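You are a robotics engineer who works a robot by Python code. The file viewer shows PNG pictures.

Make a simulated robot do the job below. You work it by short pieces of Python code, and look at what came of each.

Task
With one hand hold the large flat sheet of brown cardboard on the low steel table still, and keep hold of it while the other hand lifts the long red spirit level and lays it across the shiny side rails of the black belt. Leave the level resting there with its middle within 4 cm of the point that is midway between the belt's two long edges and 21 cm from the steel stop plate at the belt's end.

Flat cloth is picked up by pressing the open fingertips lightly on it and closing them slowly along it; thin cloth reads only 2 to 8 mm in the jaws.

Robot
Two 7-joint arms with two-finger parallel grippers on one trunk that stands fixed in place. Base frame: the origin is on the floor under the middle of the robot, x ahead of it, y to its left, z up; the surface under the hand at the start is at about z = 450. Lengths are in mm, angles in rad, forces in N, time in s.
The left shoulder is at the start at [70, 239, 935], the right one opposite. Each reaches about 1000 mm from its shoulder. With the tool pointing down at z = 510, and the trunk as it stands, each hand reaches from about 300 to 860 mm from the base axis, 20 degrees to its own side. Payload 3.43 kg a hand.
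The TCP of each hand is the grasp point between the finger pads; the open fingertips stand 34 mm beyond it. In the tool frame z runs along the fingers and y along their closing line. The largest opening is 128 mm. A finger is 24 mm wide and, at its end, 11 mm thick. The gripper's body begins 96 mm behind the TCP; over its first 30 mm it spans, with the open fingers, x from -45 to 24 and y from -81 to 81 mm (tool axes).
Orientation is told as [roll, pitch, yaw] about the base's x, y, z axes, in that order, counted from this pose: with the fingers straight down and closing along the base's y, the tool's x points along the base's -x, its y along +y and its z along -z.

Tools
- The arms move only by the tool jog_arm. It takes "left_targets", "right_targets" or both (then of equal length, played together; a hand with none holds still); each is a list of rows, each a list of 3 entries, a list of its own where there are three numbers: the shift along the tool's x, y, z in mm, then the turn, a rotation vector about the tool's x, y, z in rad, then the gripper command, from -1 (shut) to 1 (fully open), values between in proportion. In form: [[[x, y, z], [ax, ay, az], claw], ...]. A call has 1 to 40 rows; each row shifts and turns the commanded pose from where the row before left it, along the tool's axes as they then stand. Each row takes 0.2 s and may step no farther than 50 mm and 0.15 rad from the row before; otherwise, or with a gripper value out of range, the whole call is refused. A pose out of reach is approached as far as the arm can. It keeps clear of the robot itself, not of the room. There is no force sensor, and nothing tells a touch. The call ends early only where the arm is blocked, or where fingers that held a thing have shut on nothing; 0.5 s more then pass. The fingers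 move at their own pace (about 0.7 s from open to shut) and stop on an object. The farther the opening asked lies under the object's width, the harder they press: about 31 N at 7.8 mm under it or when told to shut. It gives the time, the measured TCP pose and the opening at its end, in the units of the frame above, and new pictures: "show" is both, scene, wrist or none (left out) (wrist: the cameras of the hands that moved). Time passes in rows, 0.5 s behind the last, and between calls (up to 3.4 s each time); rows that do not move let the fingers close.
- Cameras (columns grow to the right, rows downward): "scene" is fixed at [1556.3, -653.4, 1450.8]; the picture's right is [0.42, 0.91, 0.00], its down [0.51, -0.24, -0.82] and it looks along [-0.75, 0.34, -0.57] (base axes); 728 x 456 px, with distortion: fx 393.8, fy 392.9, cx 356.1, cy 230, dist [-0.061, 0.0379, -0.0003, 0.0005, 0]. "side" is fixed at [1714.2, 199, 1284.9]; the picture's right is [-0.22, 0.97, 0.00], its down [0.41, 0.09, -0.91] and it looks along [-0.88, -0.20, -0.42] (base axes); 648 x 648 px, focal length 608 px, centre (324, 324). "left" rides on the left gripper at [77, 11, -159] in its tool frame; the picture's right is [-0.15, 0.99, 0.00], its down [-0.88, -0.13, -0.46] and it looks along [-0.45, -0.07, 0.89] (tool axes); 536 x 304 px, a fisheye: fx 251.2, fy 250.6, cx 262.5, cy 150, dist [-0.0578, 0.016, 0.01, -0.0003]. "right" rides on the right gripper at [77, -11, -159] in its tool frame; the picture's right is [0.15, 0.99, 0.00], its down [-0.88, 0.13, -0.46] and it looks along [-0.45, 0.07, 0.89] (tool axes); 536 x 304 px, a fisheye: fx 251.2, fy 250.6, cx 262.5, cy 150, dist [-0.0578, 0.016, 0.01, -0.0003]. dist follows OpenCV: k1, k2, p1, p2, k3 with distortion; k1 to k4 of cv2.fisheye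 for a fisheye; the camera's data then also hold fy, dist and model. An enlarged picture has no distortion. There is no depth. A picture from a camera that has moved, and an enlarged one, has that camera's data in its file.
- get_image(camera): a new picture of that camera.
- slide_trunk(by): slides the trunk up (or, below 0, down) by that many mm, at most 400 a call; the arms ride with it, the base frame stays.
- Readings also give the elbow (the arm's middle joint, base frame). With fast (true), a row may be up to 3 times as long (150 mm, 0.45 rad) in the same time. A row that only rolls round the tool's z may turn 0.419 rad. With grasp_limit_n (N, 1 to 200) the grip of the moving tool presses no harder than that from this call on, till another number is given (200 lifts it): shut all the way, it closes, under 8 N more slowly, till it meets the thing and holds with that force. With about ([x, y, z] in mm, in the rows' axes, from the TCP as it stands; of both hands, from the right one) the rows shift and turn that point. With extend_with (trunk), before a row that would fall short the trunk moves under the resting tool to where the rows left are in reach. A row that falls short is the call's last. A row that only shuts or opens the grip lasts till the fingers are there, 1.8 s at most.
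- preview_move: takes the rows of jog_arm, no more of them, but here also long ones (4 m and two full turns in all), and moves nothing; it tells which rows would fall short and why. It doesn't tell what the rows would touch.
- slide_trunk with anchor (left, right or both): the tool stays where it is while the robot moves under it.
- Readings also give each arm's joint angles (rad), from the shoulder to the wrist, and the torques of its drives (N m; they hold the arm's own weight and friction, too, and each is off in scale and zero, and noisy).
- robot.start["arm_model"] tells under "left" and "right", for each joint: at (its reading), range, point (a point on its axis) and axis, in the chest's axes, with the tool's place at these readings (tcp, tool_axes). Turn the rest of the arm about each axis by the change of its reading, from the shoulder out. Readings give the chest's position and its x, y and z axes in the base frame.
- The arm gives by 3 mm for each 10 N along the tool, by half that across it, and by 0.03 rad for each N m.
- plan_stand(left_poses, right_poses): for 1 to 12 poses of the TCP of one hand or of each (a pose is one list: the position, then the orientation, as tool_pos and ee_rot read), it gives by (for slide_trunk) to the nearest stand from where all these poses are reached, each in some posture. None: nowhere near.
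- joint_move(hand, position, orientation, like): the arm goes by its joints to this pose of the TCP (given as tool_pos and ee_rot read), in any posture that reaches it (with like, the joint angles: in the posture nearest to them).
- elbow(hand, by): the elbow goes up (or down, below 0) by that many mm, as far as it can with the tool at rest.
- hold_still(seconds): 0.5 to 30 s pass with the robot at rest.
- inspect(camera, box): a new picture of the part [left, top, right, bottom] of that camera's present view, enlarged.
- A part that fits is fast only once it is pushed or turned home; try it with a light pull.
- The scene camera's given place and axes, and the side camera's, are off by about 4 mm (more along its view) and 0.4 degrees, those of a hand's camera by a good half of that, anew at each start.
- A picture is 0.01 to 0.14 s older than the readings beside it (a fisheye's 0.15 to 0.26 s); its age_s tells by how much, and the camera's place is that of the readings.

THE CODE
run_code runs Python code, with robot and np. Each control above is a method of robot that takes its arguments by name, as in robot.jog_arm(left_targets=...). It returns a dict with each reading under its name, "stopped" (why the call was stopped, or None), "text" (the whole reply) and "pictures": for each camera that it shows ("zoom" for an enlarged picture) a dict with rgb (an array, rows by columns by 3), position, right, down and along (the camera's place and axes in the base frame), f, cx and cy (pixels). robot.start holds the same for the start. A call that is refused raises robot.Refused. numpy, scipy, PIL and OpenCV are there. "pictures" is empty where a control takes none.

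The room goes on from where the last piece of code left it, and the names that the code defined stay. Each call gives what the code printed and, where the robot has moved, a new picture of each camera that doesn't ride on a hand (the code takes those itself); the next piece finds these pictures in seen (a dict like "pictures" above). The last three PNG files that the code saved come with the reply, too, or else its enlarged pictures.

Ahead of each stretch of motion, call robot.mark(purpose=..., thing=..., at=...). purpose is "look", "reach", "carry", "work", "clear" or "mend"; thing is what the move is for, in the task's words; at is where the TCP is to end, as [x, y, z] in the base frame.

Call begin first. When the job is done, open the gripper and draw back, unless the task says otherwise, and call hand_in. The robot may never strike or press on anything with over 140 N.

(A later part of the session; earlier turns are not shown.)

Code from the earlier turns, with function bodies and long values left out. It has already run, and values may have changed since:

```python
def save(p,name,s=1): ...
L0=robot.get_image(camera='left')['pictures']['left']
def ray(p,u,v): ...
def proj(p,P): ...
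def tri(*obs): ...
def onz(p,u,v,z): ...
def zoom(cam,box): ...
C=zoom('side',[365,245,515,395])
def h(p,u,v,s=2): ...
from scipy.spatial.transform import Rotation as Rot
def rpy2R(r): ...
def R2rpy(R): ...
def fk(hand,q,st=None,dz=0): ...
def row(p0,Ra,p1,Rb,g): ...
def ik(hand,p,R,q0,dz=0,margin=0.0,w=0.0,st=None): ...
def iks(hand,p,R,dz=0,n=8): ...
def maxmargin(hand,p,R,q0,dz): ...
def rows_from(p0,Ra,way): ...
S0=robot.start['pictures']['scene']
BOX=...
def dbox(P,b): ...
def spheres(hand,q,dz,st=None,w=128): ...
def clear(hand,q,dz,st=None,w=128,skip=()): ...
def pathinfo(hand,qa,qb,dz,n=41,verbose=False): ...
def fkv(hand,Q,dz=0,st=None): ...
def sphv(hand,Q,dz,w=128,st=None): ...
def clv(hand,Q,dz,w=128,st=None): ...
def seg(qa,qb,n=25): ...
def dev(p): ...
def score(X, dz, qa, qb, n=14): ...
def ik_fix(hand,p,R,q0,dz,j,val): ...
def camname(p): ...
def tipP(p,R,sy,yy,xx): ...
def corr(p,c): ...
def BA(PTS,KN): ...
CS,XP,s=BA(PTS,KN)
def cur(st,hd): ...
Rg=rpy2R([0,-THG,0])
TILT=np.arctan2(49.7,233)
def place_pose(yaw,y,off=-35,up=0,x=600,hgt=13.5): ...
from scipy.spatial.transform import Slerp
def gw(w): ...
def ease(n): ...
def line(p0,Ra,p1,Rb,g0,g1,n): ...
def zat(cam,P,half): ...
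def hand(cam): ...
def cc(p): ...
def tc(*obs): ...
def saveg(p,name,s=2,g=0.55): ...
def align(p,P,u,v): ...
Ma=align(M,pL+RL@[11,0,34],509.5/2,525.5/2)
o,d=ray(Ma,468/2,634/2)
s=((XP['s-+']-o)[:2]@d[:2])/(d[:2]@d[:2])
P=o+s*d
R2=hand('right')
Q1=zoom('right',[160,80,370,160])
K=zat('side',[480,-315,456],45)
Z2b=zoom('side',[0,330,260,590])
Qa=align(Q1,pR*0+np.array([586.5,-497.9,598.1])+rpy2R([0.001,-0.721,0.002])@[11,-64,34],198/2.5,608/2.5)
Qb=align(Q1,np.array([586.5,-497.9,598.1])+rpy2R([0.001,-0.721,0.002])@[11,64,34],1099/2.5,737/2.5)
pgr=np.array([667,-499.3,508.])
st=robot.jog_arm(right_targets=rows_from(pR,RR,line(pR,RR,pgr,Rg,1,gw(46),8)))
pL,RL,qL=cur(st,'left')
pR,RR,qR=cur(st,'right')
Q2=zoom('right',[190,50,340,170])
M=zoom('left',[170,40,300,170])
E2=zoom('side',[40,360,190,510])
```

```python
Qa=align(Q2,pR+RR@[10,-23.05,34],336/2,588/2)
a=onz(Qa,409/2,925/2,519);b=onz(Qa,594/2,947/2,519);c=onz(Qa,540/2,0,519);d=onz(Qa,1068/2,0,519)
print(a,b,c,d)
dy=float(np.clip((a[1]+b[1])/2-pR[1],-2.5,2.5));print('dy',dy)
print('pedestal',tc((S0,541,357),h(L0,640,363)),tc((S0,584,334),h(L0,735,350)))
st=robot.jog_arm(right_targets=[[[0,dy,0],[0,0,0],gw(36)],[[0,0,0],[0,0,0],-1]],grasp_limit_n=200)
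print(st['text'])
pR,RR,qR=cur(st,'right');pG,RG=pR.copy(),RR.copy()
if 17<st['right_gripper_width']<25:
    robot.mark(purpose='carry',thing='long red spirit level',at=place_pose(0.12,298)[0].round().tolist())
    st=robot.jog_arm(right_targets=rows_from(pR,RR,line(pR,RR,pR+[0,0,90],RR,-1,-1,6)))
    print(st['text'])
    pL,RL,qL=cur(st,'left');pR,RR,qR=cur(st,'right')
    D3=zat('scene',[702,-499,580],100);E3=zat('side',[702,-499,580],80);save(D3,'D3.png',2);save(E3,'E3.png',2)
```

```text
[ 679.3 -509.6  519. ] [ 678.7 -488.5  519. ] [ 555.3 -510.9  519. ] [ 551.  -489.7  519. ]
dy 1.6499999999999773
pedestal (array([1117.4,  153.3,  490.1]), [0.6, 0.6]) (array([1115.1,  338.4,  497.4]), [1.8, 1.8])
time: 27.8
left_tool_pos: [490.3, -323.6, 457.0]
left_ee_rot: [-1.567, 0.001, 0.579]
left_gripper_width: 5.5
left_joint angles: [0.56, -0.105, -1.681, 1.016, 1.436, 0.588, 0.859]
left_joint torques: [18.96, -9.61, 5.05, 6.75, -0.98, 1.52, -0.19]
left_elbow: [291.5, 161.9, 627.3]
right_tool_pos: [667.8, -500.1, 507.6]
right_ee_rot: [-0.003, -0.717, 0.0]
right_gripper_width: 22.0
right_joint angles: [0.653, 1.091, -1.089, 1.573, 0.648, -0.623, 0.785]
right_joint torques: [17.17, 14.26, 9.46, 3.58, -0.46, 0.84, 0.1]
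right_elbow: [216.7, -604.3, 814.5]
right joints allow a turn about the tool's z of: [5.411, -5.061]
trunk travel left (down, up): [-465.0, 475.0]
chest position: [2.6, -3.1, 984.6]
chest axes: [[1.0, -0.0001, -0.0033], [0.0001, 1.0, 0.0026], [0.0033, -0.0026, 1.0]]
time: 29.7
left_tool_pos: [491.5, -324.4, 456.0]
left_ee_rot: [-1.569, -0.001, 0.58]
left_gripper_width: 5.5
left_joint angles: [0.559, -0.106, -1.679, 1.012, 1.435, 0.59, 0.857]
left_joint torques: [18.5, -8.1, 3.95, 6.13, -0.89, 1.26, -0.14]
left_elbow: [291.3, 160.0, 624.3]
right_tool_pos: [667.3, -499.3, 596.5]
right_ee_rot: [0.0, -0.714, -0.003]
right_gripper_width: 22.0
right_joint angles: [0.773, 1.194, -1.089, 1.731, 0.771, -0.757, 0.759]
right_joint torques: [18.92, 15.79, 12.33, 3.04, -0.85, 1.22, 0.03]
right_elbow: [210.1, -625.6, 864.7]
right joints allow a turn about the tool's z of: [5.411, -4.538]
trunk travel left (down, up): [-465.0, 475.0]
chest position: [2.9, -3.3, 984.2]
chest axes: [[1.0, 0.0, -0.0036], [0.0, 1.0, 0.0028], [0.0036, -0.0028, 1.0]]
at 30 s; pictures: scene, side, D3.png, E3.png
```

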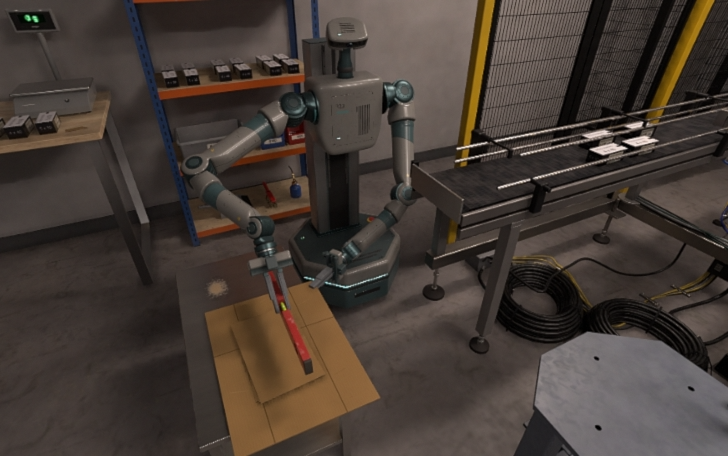

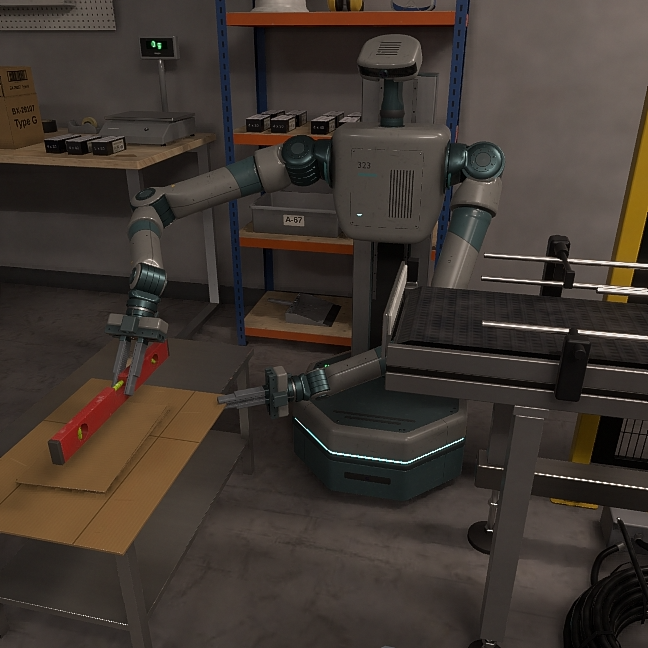

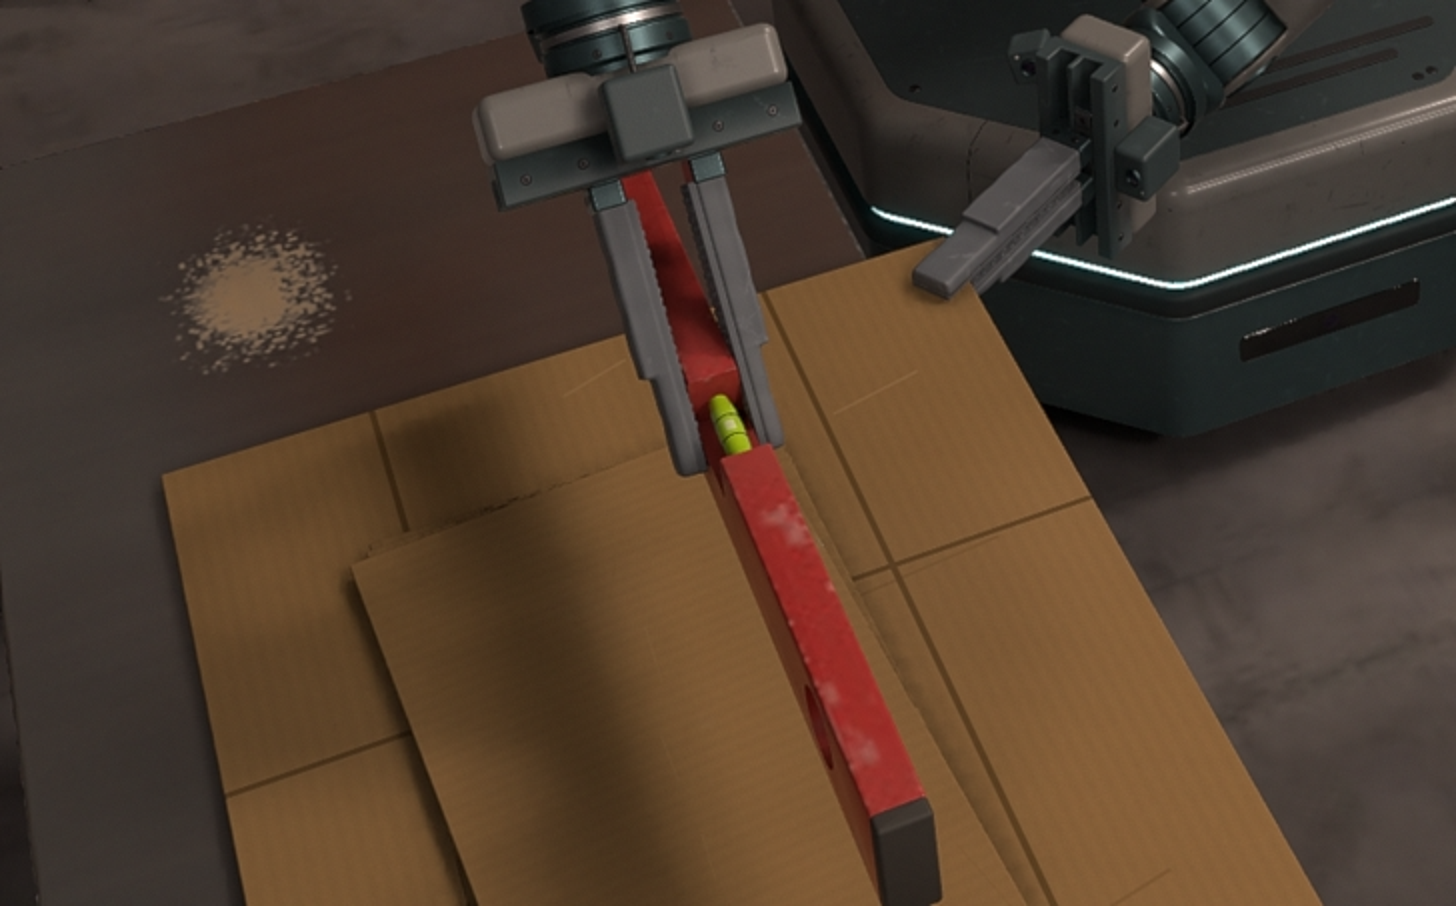

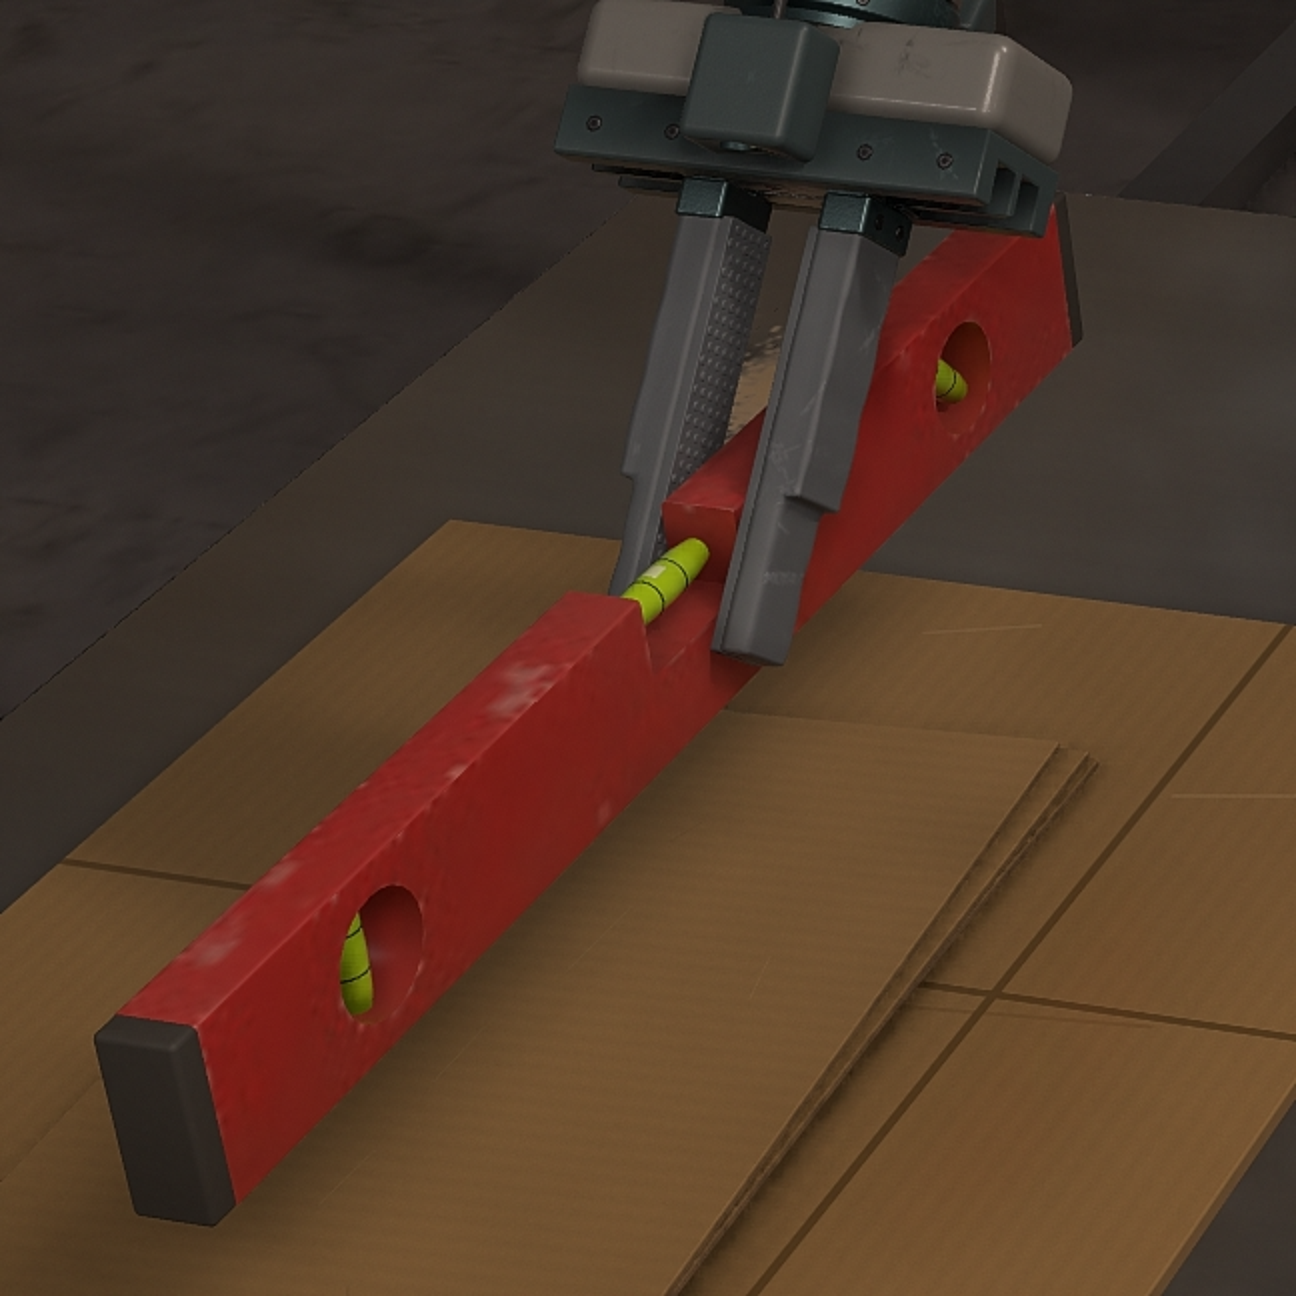

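```python
def moved(P): return pR+RR@RG.T@(P-pG)
for k,a,b in [('r1',(869,816),(120,1015)),('r2',(923,797),(196,1026)),('n1',(721,459),(570,592)),('n2',(769,445),(637,600)),('n3',(688,385),(662,502))]:
    print(k,tc(h(D3,*a),h(E3,*b)),moved(XP[k]).round(1))
print(proj(cc(E3),moved(XP['r4']))*2)
from scipy.interpolate import CubicSpline, PchipInterpolator
cL=np.array([702.2,-499.2,493.4])
def place2(yaw,y,up=0,x=600,tilt=TILT):
    Rl=Rot.from_euler('y',tilt).as_matrix()@Rot.from_euler('z',yaw).as_matrix()
    c=np.array([x,y,861.2+(6+25.7)/np.cos(TILT)-(x-598.2)*np.tan(TILT)+up])
    return c+Rl@(pG-cL),Rl@RG
YAW=0.11
pu,Ru=place2(YAW,297,up=32)
ctrl=np.array([pR,pR+[0,0,330],[620,-380,1010],[580,120,1000],pu+[0,-25,22],pu])
def bez(c,t):
    from math import comb
    n=len(c)-1;return sum(comb(n,i)*(t**i*(1-t)**(n-i))[:,None]*c[i] for i in range(n+1))
tt=np.linspace(0,1,2000);Pb=bez(ctrl,tt);sa=np.r_[0,np.cumsum(np.linalg.norm(np.diff(Pb,axis=0),axis=1))]
n=34
v=np.minimum(1,np.minimum((np.arange(n)+.7)/4,(n-np.arange(n)-.5)/9));ss=np.cumsum(v)/v.sum()*sa[-1]
Pw=np.c_[[np.interp(ss,sa,Pb[:,i]) for i in range(3)]].T
sl=Slerp([0,1],Rot.from_matrix([RR,Ru]))
fr=np.clip((ss/sa[-1]-0.3)/0.68,0,1);fr=fr*fr*(3-2*fr)
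way=[(p,sl(f).as_matrix(),-1) for p,f in zip(Pw,fr)]
rows=rows_from(pR,RR,way)
LP=np.array([[x,y,z] for x in np.linspace(477,927,46) for y in(-510.3,-488.3) for z in(467.5,519)])
LT=(LP-pG)@RG
for (p,R,g),r in zip(way,rows):
    W=p+LT@R.T
    print(p.round(0),round(np.linalg.norm(r[0])),min((round(dbox(W,b).min()),k) for k,b in BOX.items() if k!='level'))
print(robot.preview_move(right_targets=rows)['text'])
```

```text
r1 (array([ 917.5, -509.4,  607.7]), [0.2, 0.2]) [ 916.9 -508.7  606.1]
r2 (array([ 918.2, -489.2,  608.3]), [0.0, 0.0]) [ 918.  -487.9  607. ]
n1 (array([ 726.5, -509.2,  609.1]), [0.2, 0.2]) [ 726.5 -508.8  608.3]
n2 (array([ 727.5, -489. ,  609.8]), [0.1, 0.1]) [ 726.3 -488.4  608.4]
n3 (array([ 679.2, -509.9,  609.6]), [0.1, 0.1]) [ 677.5 -509.5  607.8]
[[1055.72928344  206.34208093]]
[ 667. -499.  603.] 7 (103, 'sheet')
[ 667. -499.  619.] 16 (119, 'sheet')
[ 667. -498.  644.] 25 (144, 'sheet')
[ 666. -495.  678.] 34 (178, 'sheet')
[ 664. -490.  715.] 37 (215, 'sheet')
[ 662. -482.  751.] 37 (251, 'sheet')
[ 659. -469.  786.] 37 (286, 'sheet')
[ 655. -452.  819.] 37 (319, 'sheet')
[ 651. -430.  849.] 37 (349, 'sheet')
[ 646. -404.  875.] 37 (375, 'sheet')
[ 641. -375.  897.] 37 (397, 'sheet')
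[ 636. -343.  915.] 37 (407, 'belt')
[ 631. -309.  930.] 37 (374, 'belt')
[ 626. -274.  943.] 37 (340, 'belt')
[ 621. -239.  953.] 37 (305, 'belt')
[ 616. -203.  960.] 37 (270, 'belt')
[ 612. -166.  967.] 37 (234, 'belt')
[ 608. -130.  972.] 37 (198, 'belt')
[603. -93. 975.] 37 (163, 'belt')
[599. -56. 978.] 37 (128, 'belt')
[595. -19. 980.] 37 (96, 'belt')
[592.  18. 980.] 37 (70, 'belt')
[588.  55. 980.] 37 (58, 'belt')
[585.  92. 979.] 37 (54, 'belt')
[581. 129. 977.] 37 (49, 'belt')
[578. 164. 974.] 35 (44, 'belt')
[576. 195. 971.] 31 (39, 'belt')
[574. 222. 967.] 27 (34, 'belt')
[572. 244. 963.] 23 (30, 'belt')
[571. 262. 959.] 19 (25, 'belt')
[570. 276. 955.] 14 (21, 'belt')
[570. 285. 951.] 10 (17, 'belt')
[570. 291. 948.] 6 (14, 'belt')
[570. 292. 946.] 2 (12, 'belt')
every row is in reach
at 30 s; pictures: scene, side
```

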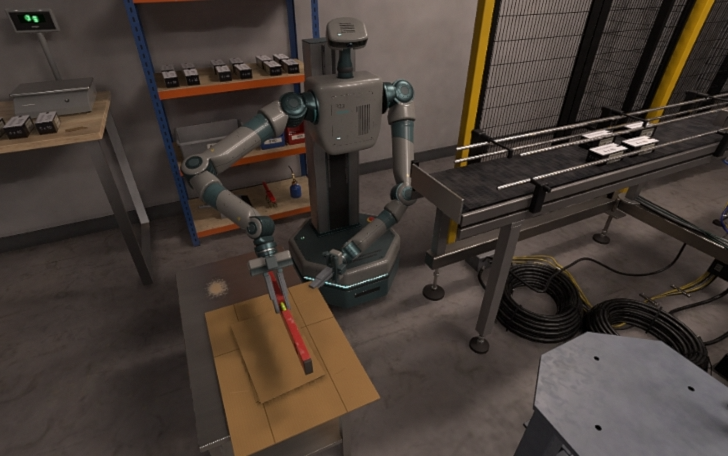

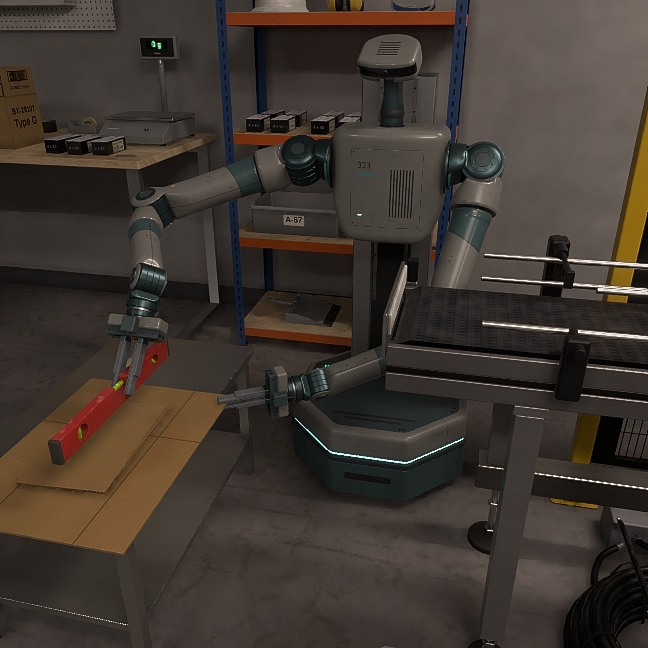

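```python
st=robot.jog_arm(right_targets=rows)
print(st['text'])
pL,RL,qL=cur(st,'left');pR,RR,qR=cur(st,'right')
D4=zat('scene',[600,297,890],75);E4=zat('side',[620,297,890],75);save(D4,'D4.png',2);save(E4,'E4.png',2)
R4=hand('right');save(R4,'R4.png',2.5)
```

```text
time: 37.7
left_tool_pos: [490.5, -323.1, 458.4]
left_ee_rot: [-1.569, 0.001, 0.578]
left_gripper_width: 5.5
left_joint angles: [0.567, -0.11, -1.695, 1.011, 1.452, 0.597, 0.853]
left_joint torques: [18.67, -8.92, 4.02, 5.61, -1.01, 1.4, -0.11]
left_elbow: [293.0, 160.7, 625.8]
right_tool_pos: [567.0, 293.2, 944.7]
right_ee_rot: [0.02, -0.509, 0.093]
right_gripper_width: 22.0
right_joint angles: [1.885, -0.36, -1.443, 1.241, 1.33, -1.628, 1.492]
right_joint torques: [24.98, 6.7, 9.71, -2.28, -1.14, 0.09, 0.04]
right_elbow: [443.0, -58.8, 1107.0]
right joints allow a turn about the tool's z of: [1.571, -4.363]
trunk travel left (down, up): [-465.0, 475.0]
chest position: [3.8, 0.7, 983.3]
chest axes: [[1.0, 0.0, -0.0041], [0.0, 1.0, -0.0005], [0.0041, 0.0005, 1.0]]
at 38 s; pictures: scene, side, D4.png, E4.png, R4.png
```

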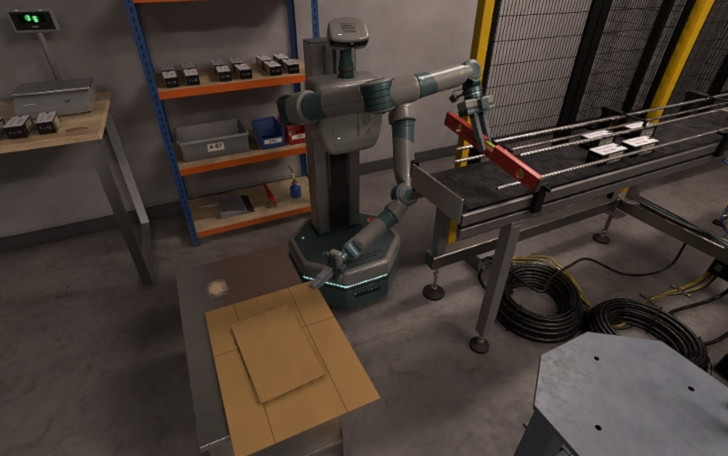

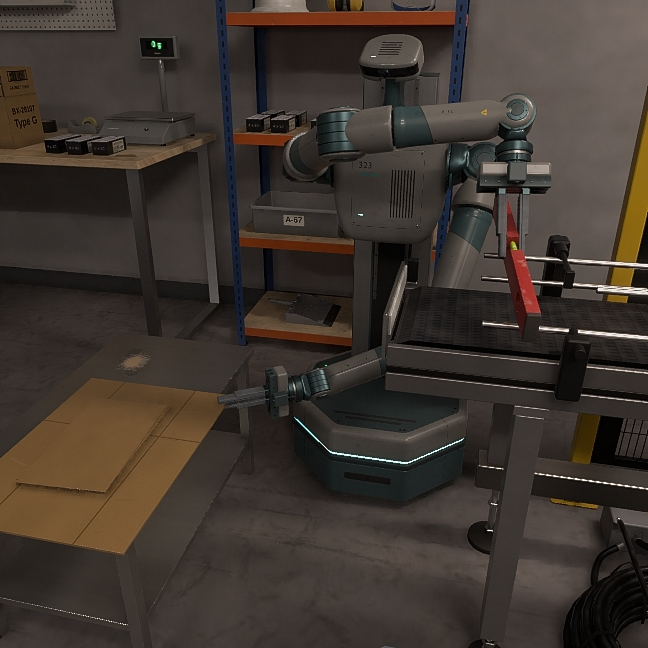

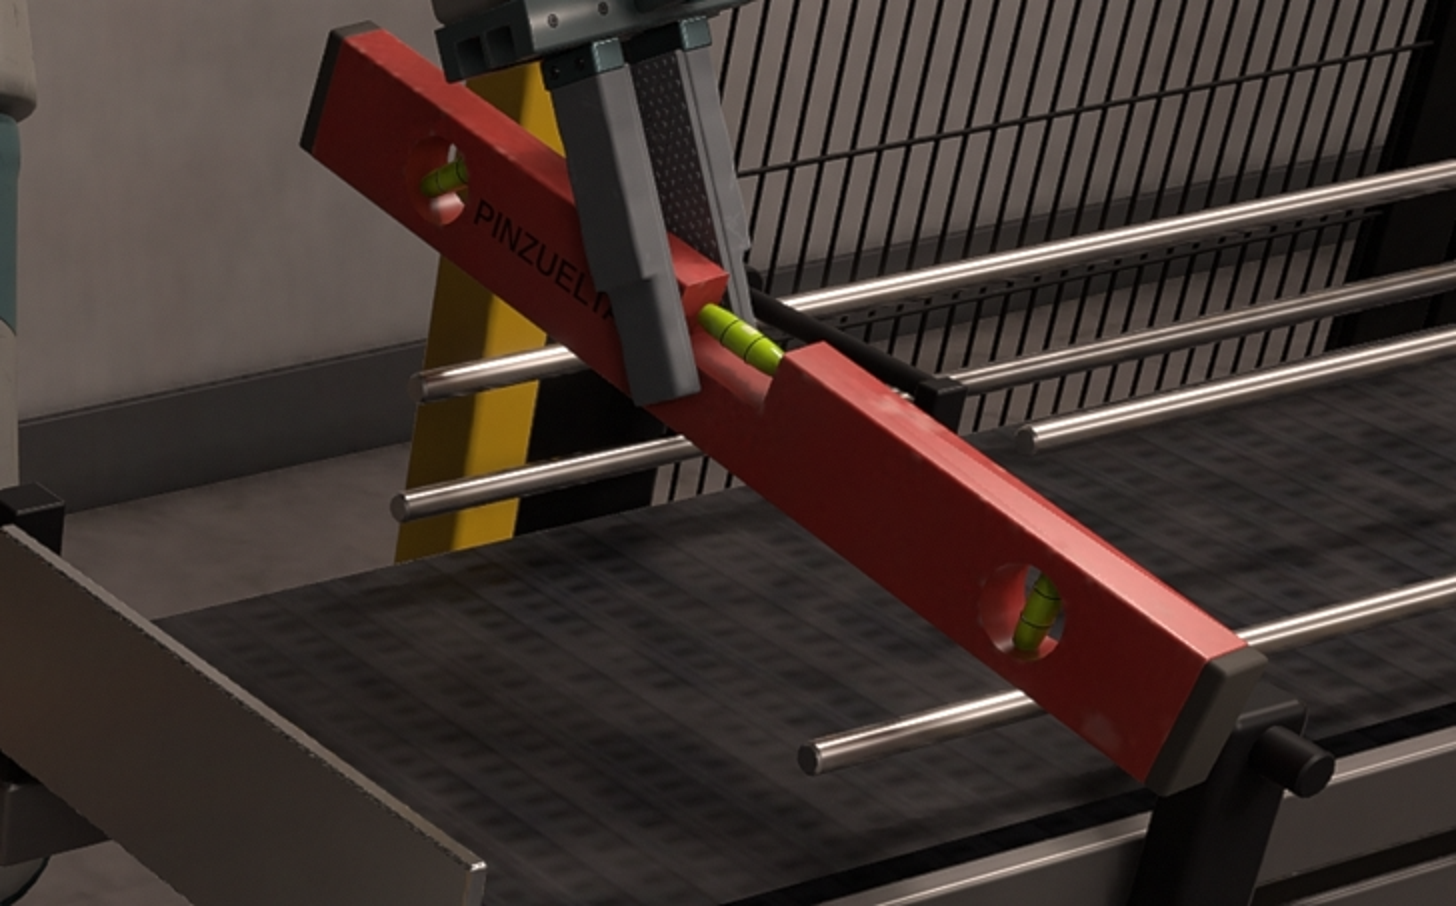

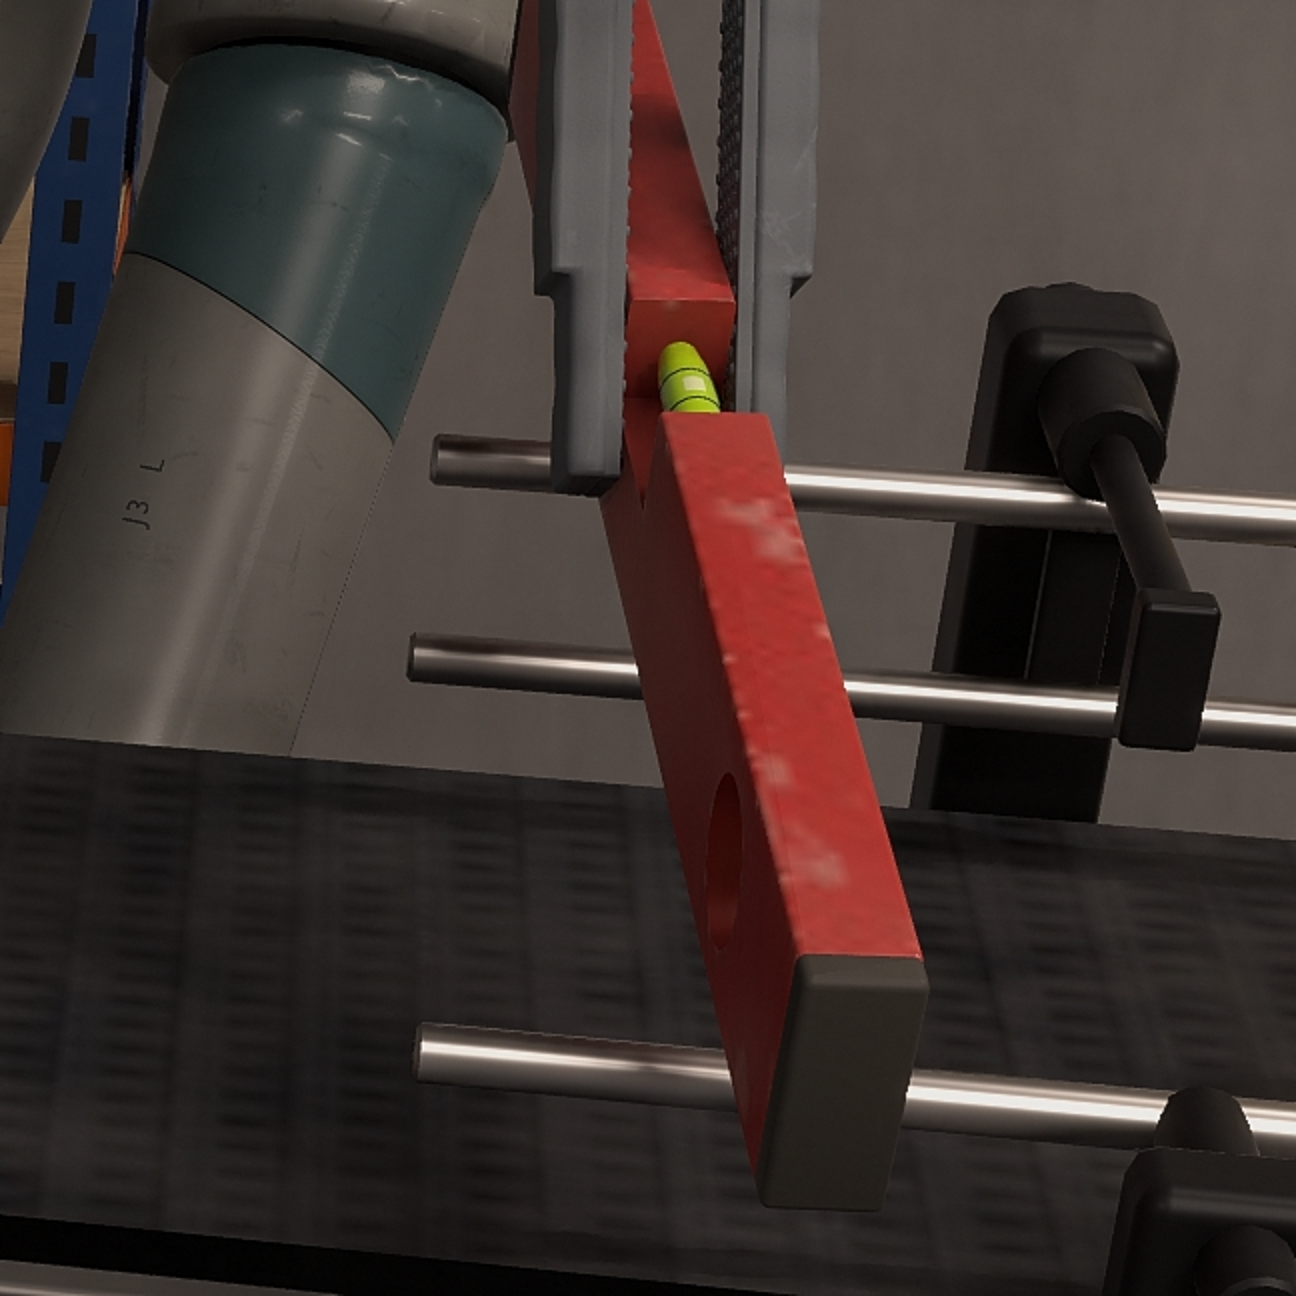

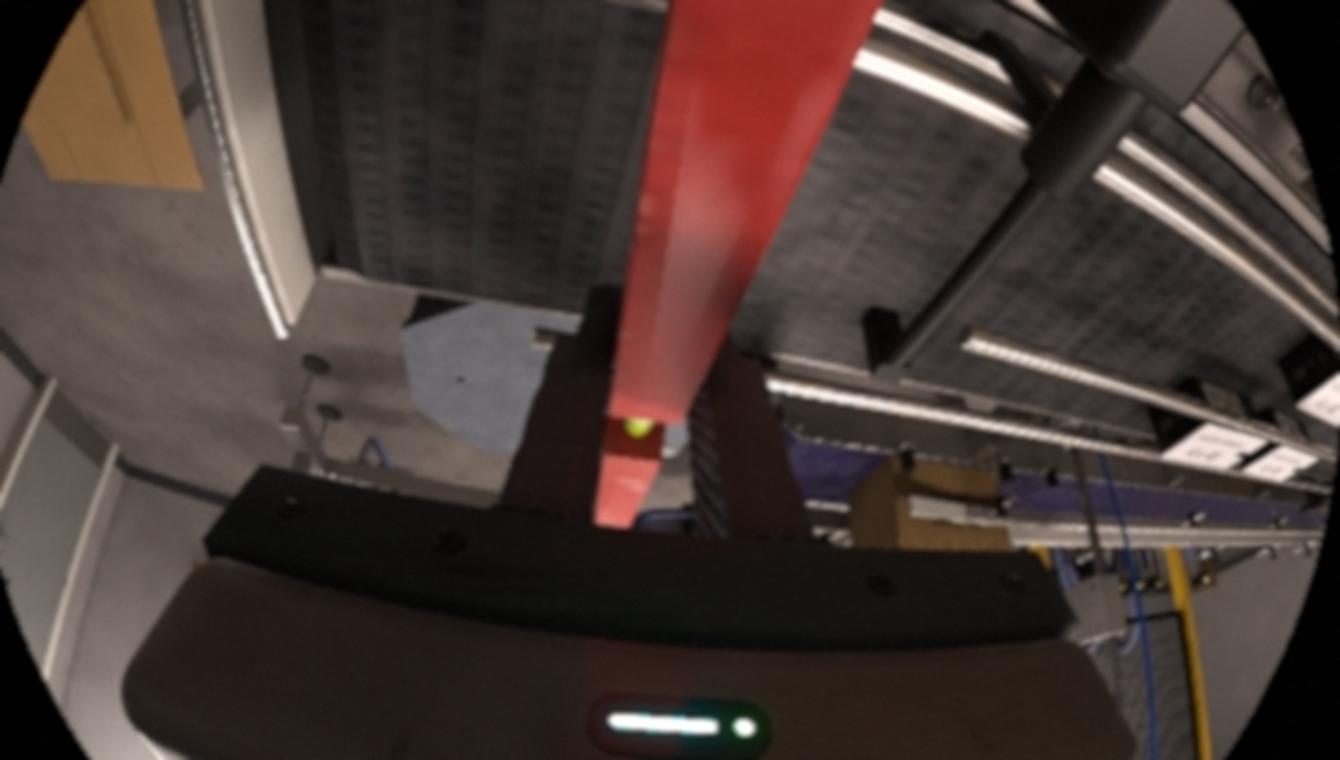

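```python
obs={}
for k,a,b in [('r1',(1206,660),(799,955)),('r2',(1248,644),(921,957)),('n1',(784,355),(664,413)),('n2',(823,341),(769,414)),('n3',(686,287),(633,299)),('n4',(727,275),(734,301))]:
    X,e=tc(h(D4,*a),h(E4,*b));obs[k]=X;print(k,X,e,(X-moved(XP[k])).round(1))
print('red bottom +x -y',tc(h(D4,1144,781),h(E4,757,1180)),moved(np.array([917.4,-510.2,467.5])).round(1))
rU=tc(h(D4,416,387),h(E4,434,460));rN=tc(h(D4,808,759),h(E4,417,1054));rLo=tc(h(D4,399,507),h(E4,411,657));print(rU,rN,rLo)
rU=rU[0];rN=rN[0]
# level's -y face plane, bottom edge from the scene camera
Rl=RR@RG.T; nrm=Rl[:,1]; off=np.mean([obs[k]-moved(XP[k]) for k in obs],0);P0=moved(np.array([702,-510.2,493]))+off
def onpl(p,u,v,P0,nrm):
    o,d=ray(cc(p),u,v);return o+d*((P0-o)@nrm)/(d@nrm)
b1=onpl(D4,313/2,154/2,P0,nrm);b2=onpl(D4,1144/2,781/2,P0,nrm);t1=onpl(D4,344/2,39/2,P0,nrm);t2=onpl(D4,1206/2,660/2,P0,nrm)
print(b1,b2,t1,t2)
for r in (rU,rN):
    s=(r[0]-b1[0])/(b2[0]-b1[0]);P=b1+s*(b2-b1);print('gap',P[2]-r[2]-6/np.cos(TILT),'side y',P[1])
    Pm=moved(np.array([702,-499,467.5]))+off;print(' model gap',((Pm-np.array([r[0],297,r[2]]))@Rl[:,2]-6)/np.cos(TILT))
print('rail dia',(1082-1025)/2/E4['f']*((rN-cc(E4)['position'])@cc(E4)['along']))
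print('centre',moved(cL)+off,'normal',Rl[:,2])
print('plate inner face',onz(cc(C),192/2,603/2,849.3),'belt far edge',onz(cc(C),497/2,354/2,800.5),XP['beltN'])
```

```text
r1 [813.7 307.8 907.1] [0.2, 0.2] [ 0.8 -2.8  4. ]
r2 [811.2 328.6 907.5] [0.1, 0.1] [-0.7 -2.8  3.3]
n1 [627.8 287.4 946.4] [0.3, 0.3] [-0.2 -2.7  2.4]
n2 [623.9 308.4 946.6] [0.3, 0.3] [-1.8 -2.   2. ]
n3 [580.3 281.7 956. ] [0.5, 0.5] [ 0.  -2.5  2.5]
n4 [577.7 302.5 956.3] [0.6, 0.6] [ 0.4 -3.   2.8]
red bottom +x -y (array([803.6, 308. , 857.7]), [0.3, 0.3]) [802.5 309.5 853.8]
(array([481.6, 248.9, 885.7]), [0.2, 0.2]) (array([714.4, 249.9, 836. ]), [0.2, 0.2]) (array([482. , 249.1, 835.8]), [0.0, 0.0])
[384.11105827 261.34063383 945.64318972] [804.25211748 307.04090104 858.57743485] [394.05821603 261.39283101 994.57123918] [814.23526102 307.09459328 907.61781392]
gap 33.60559570480914 side y 271.9448596958828
 model gap 32.75023746197485
gap 35.062494275577684 side y 297.2673602540375
 model gap 33.11481867527654
rail dia 11.528255301300597
centre [597.1717147  295.07191602 926.56118223] normal [0.20731765 0.00192566 0.97827179]
plate inner face [744.1  86.3 849.3] belt far edge [465.5 127.9 800.5] [735.19252636 129.39271623 800.52676277]
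at 38 s; pictures: none, as the robot has not moved
```

```python
Rt=Rot.from_euler('y',0.003).as_matrix()@RR
st=robot.jog_arm(right_targets=rows_from(pR,RR,line(pR,RR,pR+[2.5,3,-35.3],Rt,-1,-1,9)))
print(st['text'])
pL,RL,qL=cur(st,'left');pR,RR,qR=cur(st,'right')
D5=zat('scene',[600,297,890],75);E5=zat('side',[620,297,865],75);save(D5,'D5.png',2);save(E5,'E5.png',2)
```

```text
time: 39.8
left_tool_pos: [490.4, -323.0, 458.4]
left_ee_rot: [-1.569, 0.001, 0.578]
left_gripper_width: 5.5
left_joint angles: [0.567, -0.11, -1.696, 1.009, 1.452, 0.597, 0.855]
left_joint torques: [18.43, -9.33, 4.38, 5.74, -0.97, 1.48, -0.08]
left_elbow: [293.0, 160.7, 625.8]
right_tool_pos: [571.1, 294.1, 912.0]
right_ee_rot: [0.021, -0.509, 0.093]
right_gripper_width: 22.0
right_joint angles: [1.833, -0.361, -1.478, 1.262, 1.292, -1.602, 1.517]
right_joint torques: [22.83, 3.48, 8.89, -1.76, -0.33, -0.29, -0.07]
right_elbow: [444.4, -56.6, 1088.7]
right joints allow a turn about the tool's z of: [1.571, -4.538]
trunk travel left (down, up): [-465.0, 475.0]
chest position: [3.5, 0.6, 983.5]
chest axes: [[1.0, 0.0, -0.0037], [0.0, 1.0, -0.0004], [0.0037, 0.0004, 1.0]]
at 40 s; pictures: scene, side, D5.png, E5.png
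```

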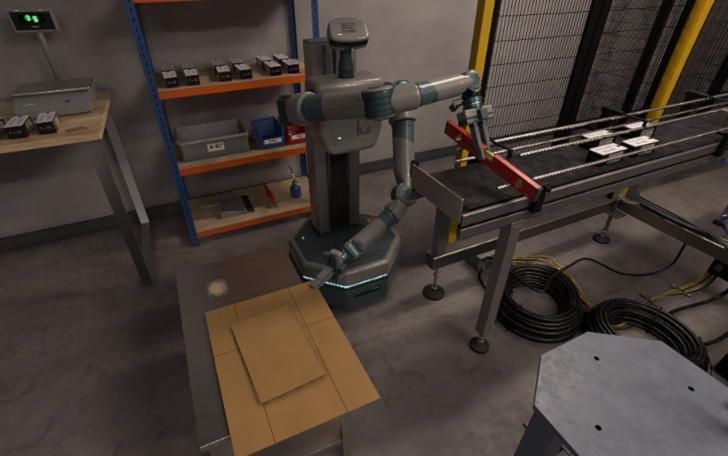

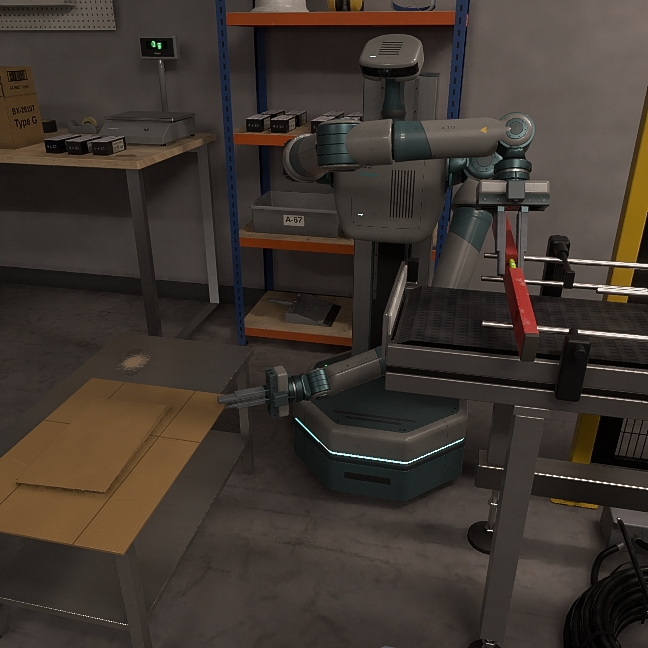

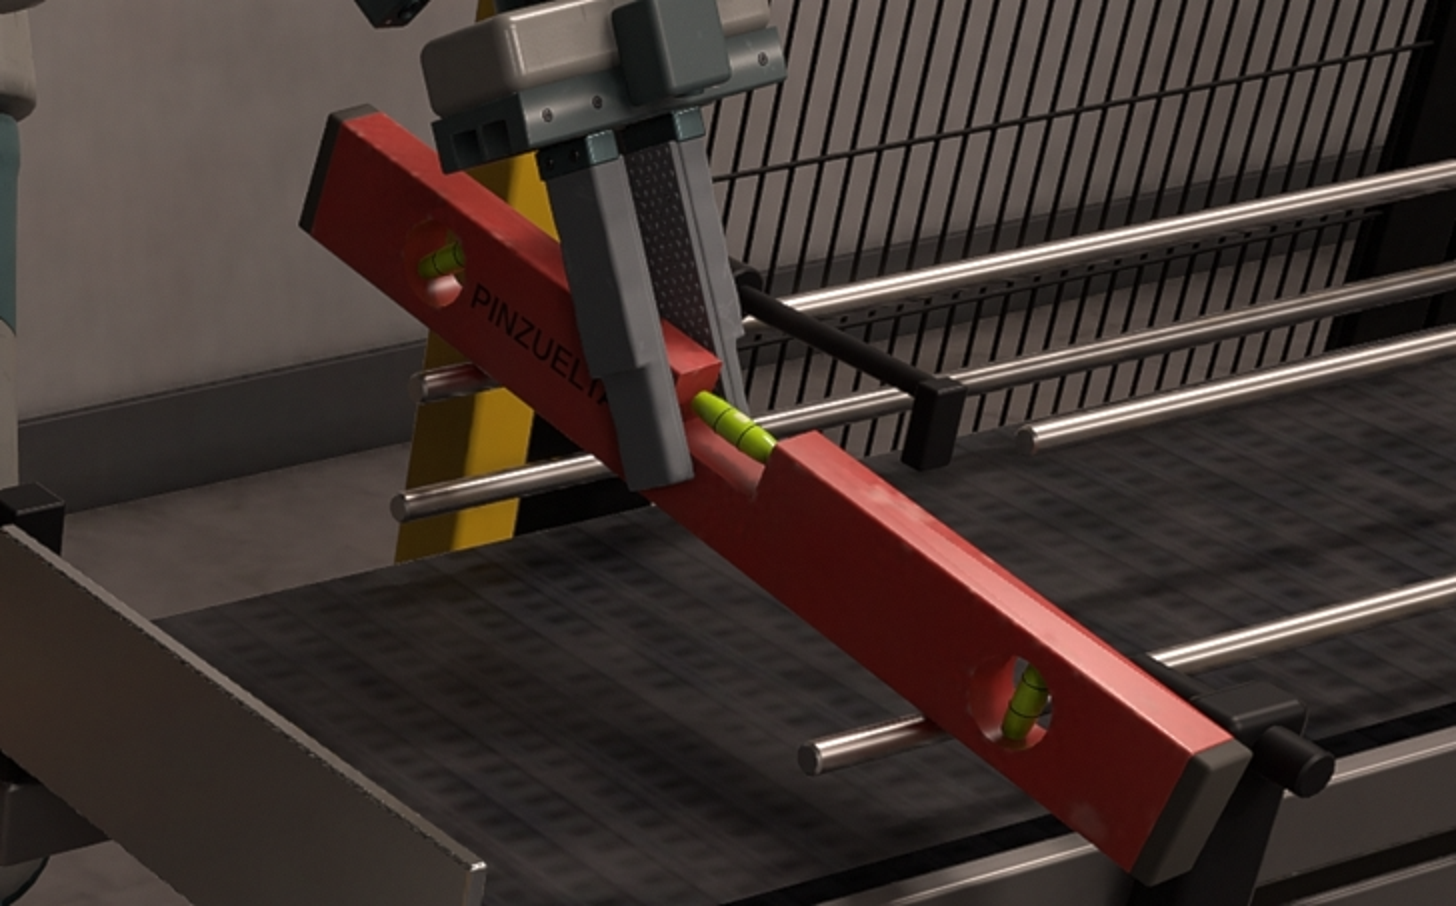

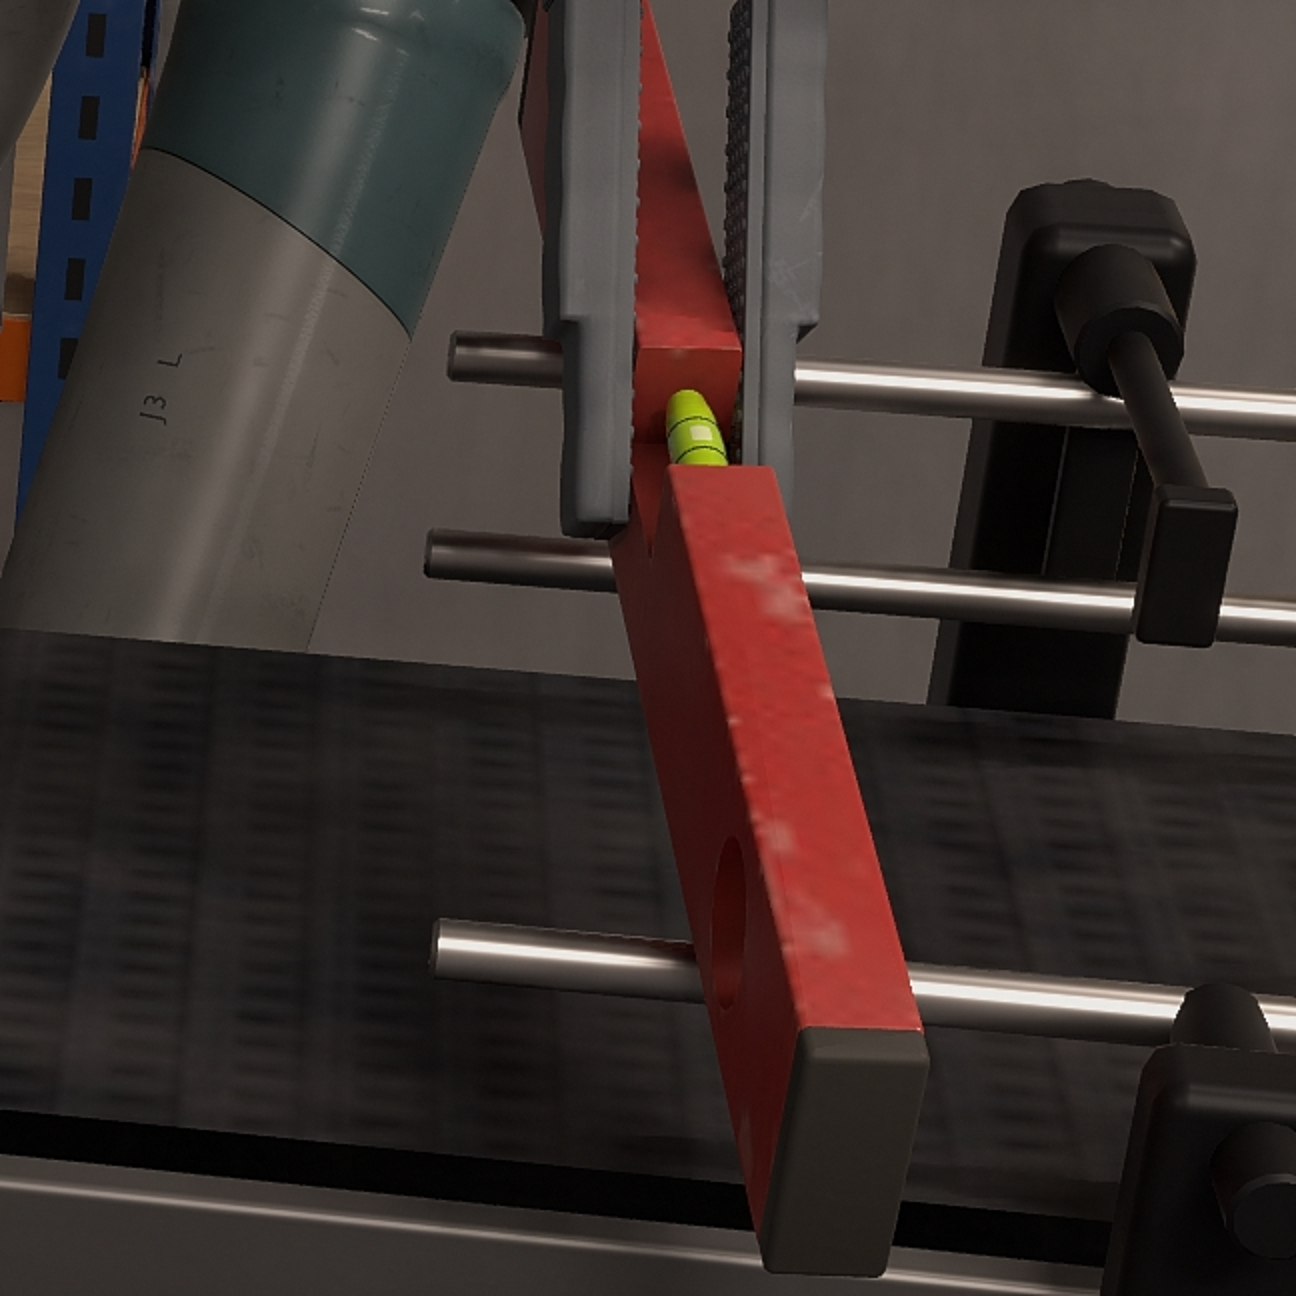

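```python
obs={}
for k,a,b in [('r1',(1192,754),(802,1027)),('r2',(1233,738),(921,1029)),('n1',(776,443),(672,464)),('n2',(816,431),(774,467)),('n3',(680,375),(641,347)),('n4',(721,361),(740,349))]:
    X,e=tc(h(D5,*a),h(E5,*b));obs[k]=X;print(k,X,e,(X-moved(XP[k])).round(1))
Rl=RR@RG.T; nrm=Rl[:,1]; off=np.mean([obs[k]-moved(XP[k]) for k in obs],0);P0=moved(np.array([702,-510.2,493]))+off
b1=onpl(D5,311/2,235/2,P0,nrm);b2=onpl(D5,1131/2,871/2,P0,nrm)
for r in (rU,rN):
    s=(r[0]-b1[0])/(b2[0]-b1[0]);P=b1+s*(b2-b1);print('gap',P[2]-r[2]-6/np.cos(TILT),'side y',P[1])
    Pm=moved(np.array([702,-499,467.5]))+off;print(' model gap',((Pm-np.array([r[0],297,r[2]]))@Rl[:,2]-6)/np.cos(TILT))
print('centre',moved(cL)+off)
G5=zat('scene',[482,275,890],20);H5=zat('scene',[714,295,842],20);save(G5,'G5.png',1.5);save(H5,'H5.png',1.5)
up=pR+[-8,-3,62]
print(robot.preview_move(right_targets=rows_from(pR,RR,[(up,RR,0),(up+[-15,-110,35],RR,0)]))['text'])
```

```text
r1 [817.1 309.7 874.2] [0.1, 0.1] [ 0.1 -1.9  3.8]
r2 [814.7 330.1 874.6] [0.2, 0.2] [-1.3 -2.3  3.1]
n1 [630.4 289.6 913.8] [0.2, 0.2] [-1.7 -1.4  2.5]
n2 [627.9 310.2 913.8] [0.4, 0.4] [-1.9 -1.2  1.9]
n3 [583.5 283.8 923.3] [0.5, 0.5] [-0.9 -1.3  2.5]
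n4 [581.1 304.5 924. ] [0.3, 0.3] [-0.3 -1.9  3.2]
gap 1.4683441029128304 side y 273.41268261277287
 model gap 0.7644634385644574
gap 2.6767988211136995 side y 298.8975830514366
 model gap 1.1095548411732998
centre [600.52463678 296.96068015 893.86061193]
every row is in reach
at 40 s; pictures: scene, side, G5.png, H5.png
```

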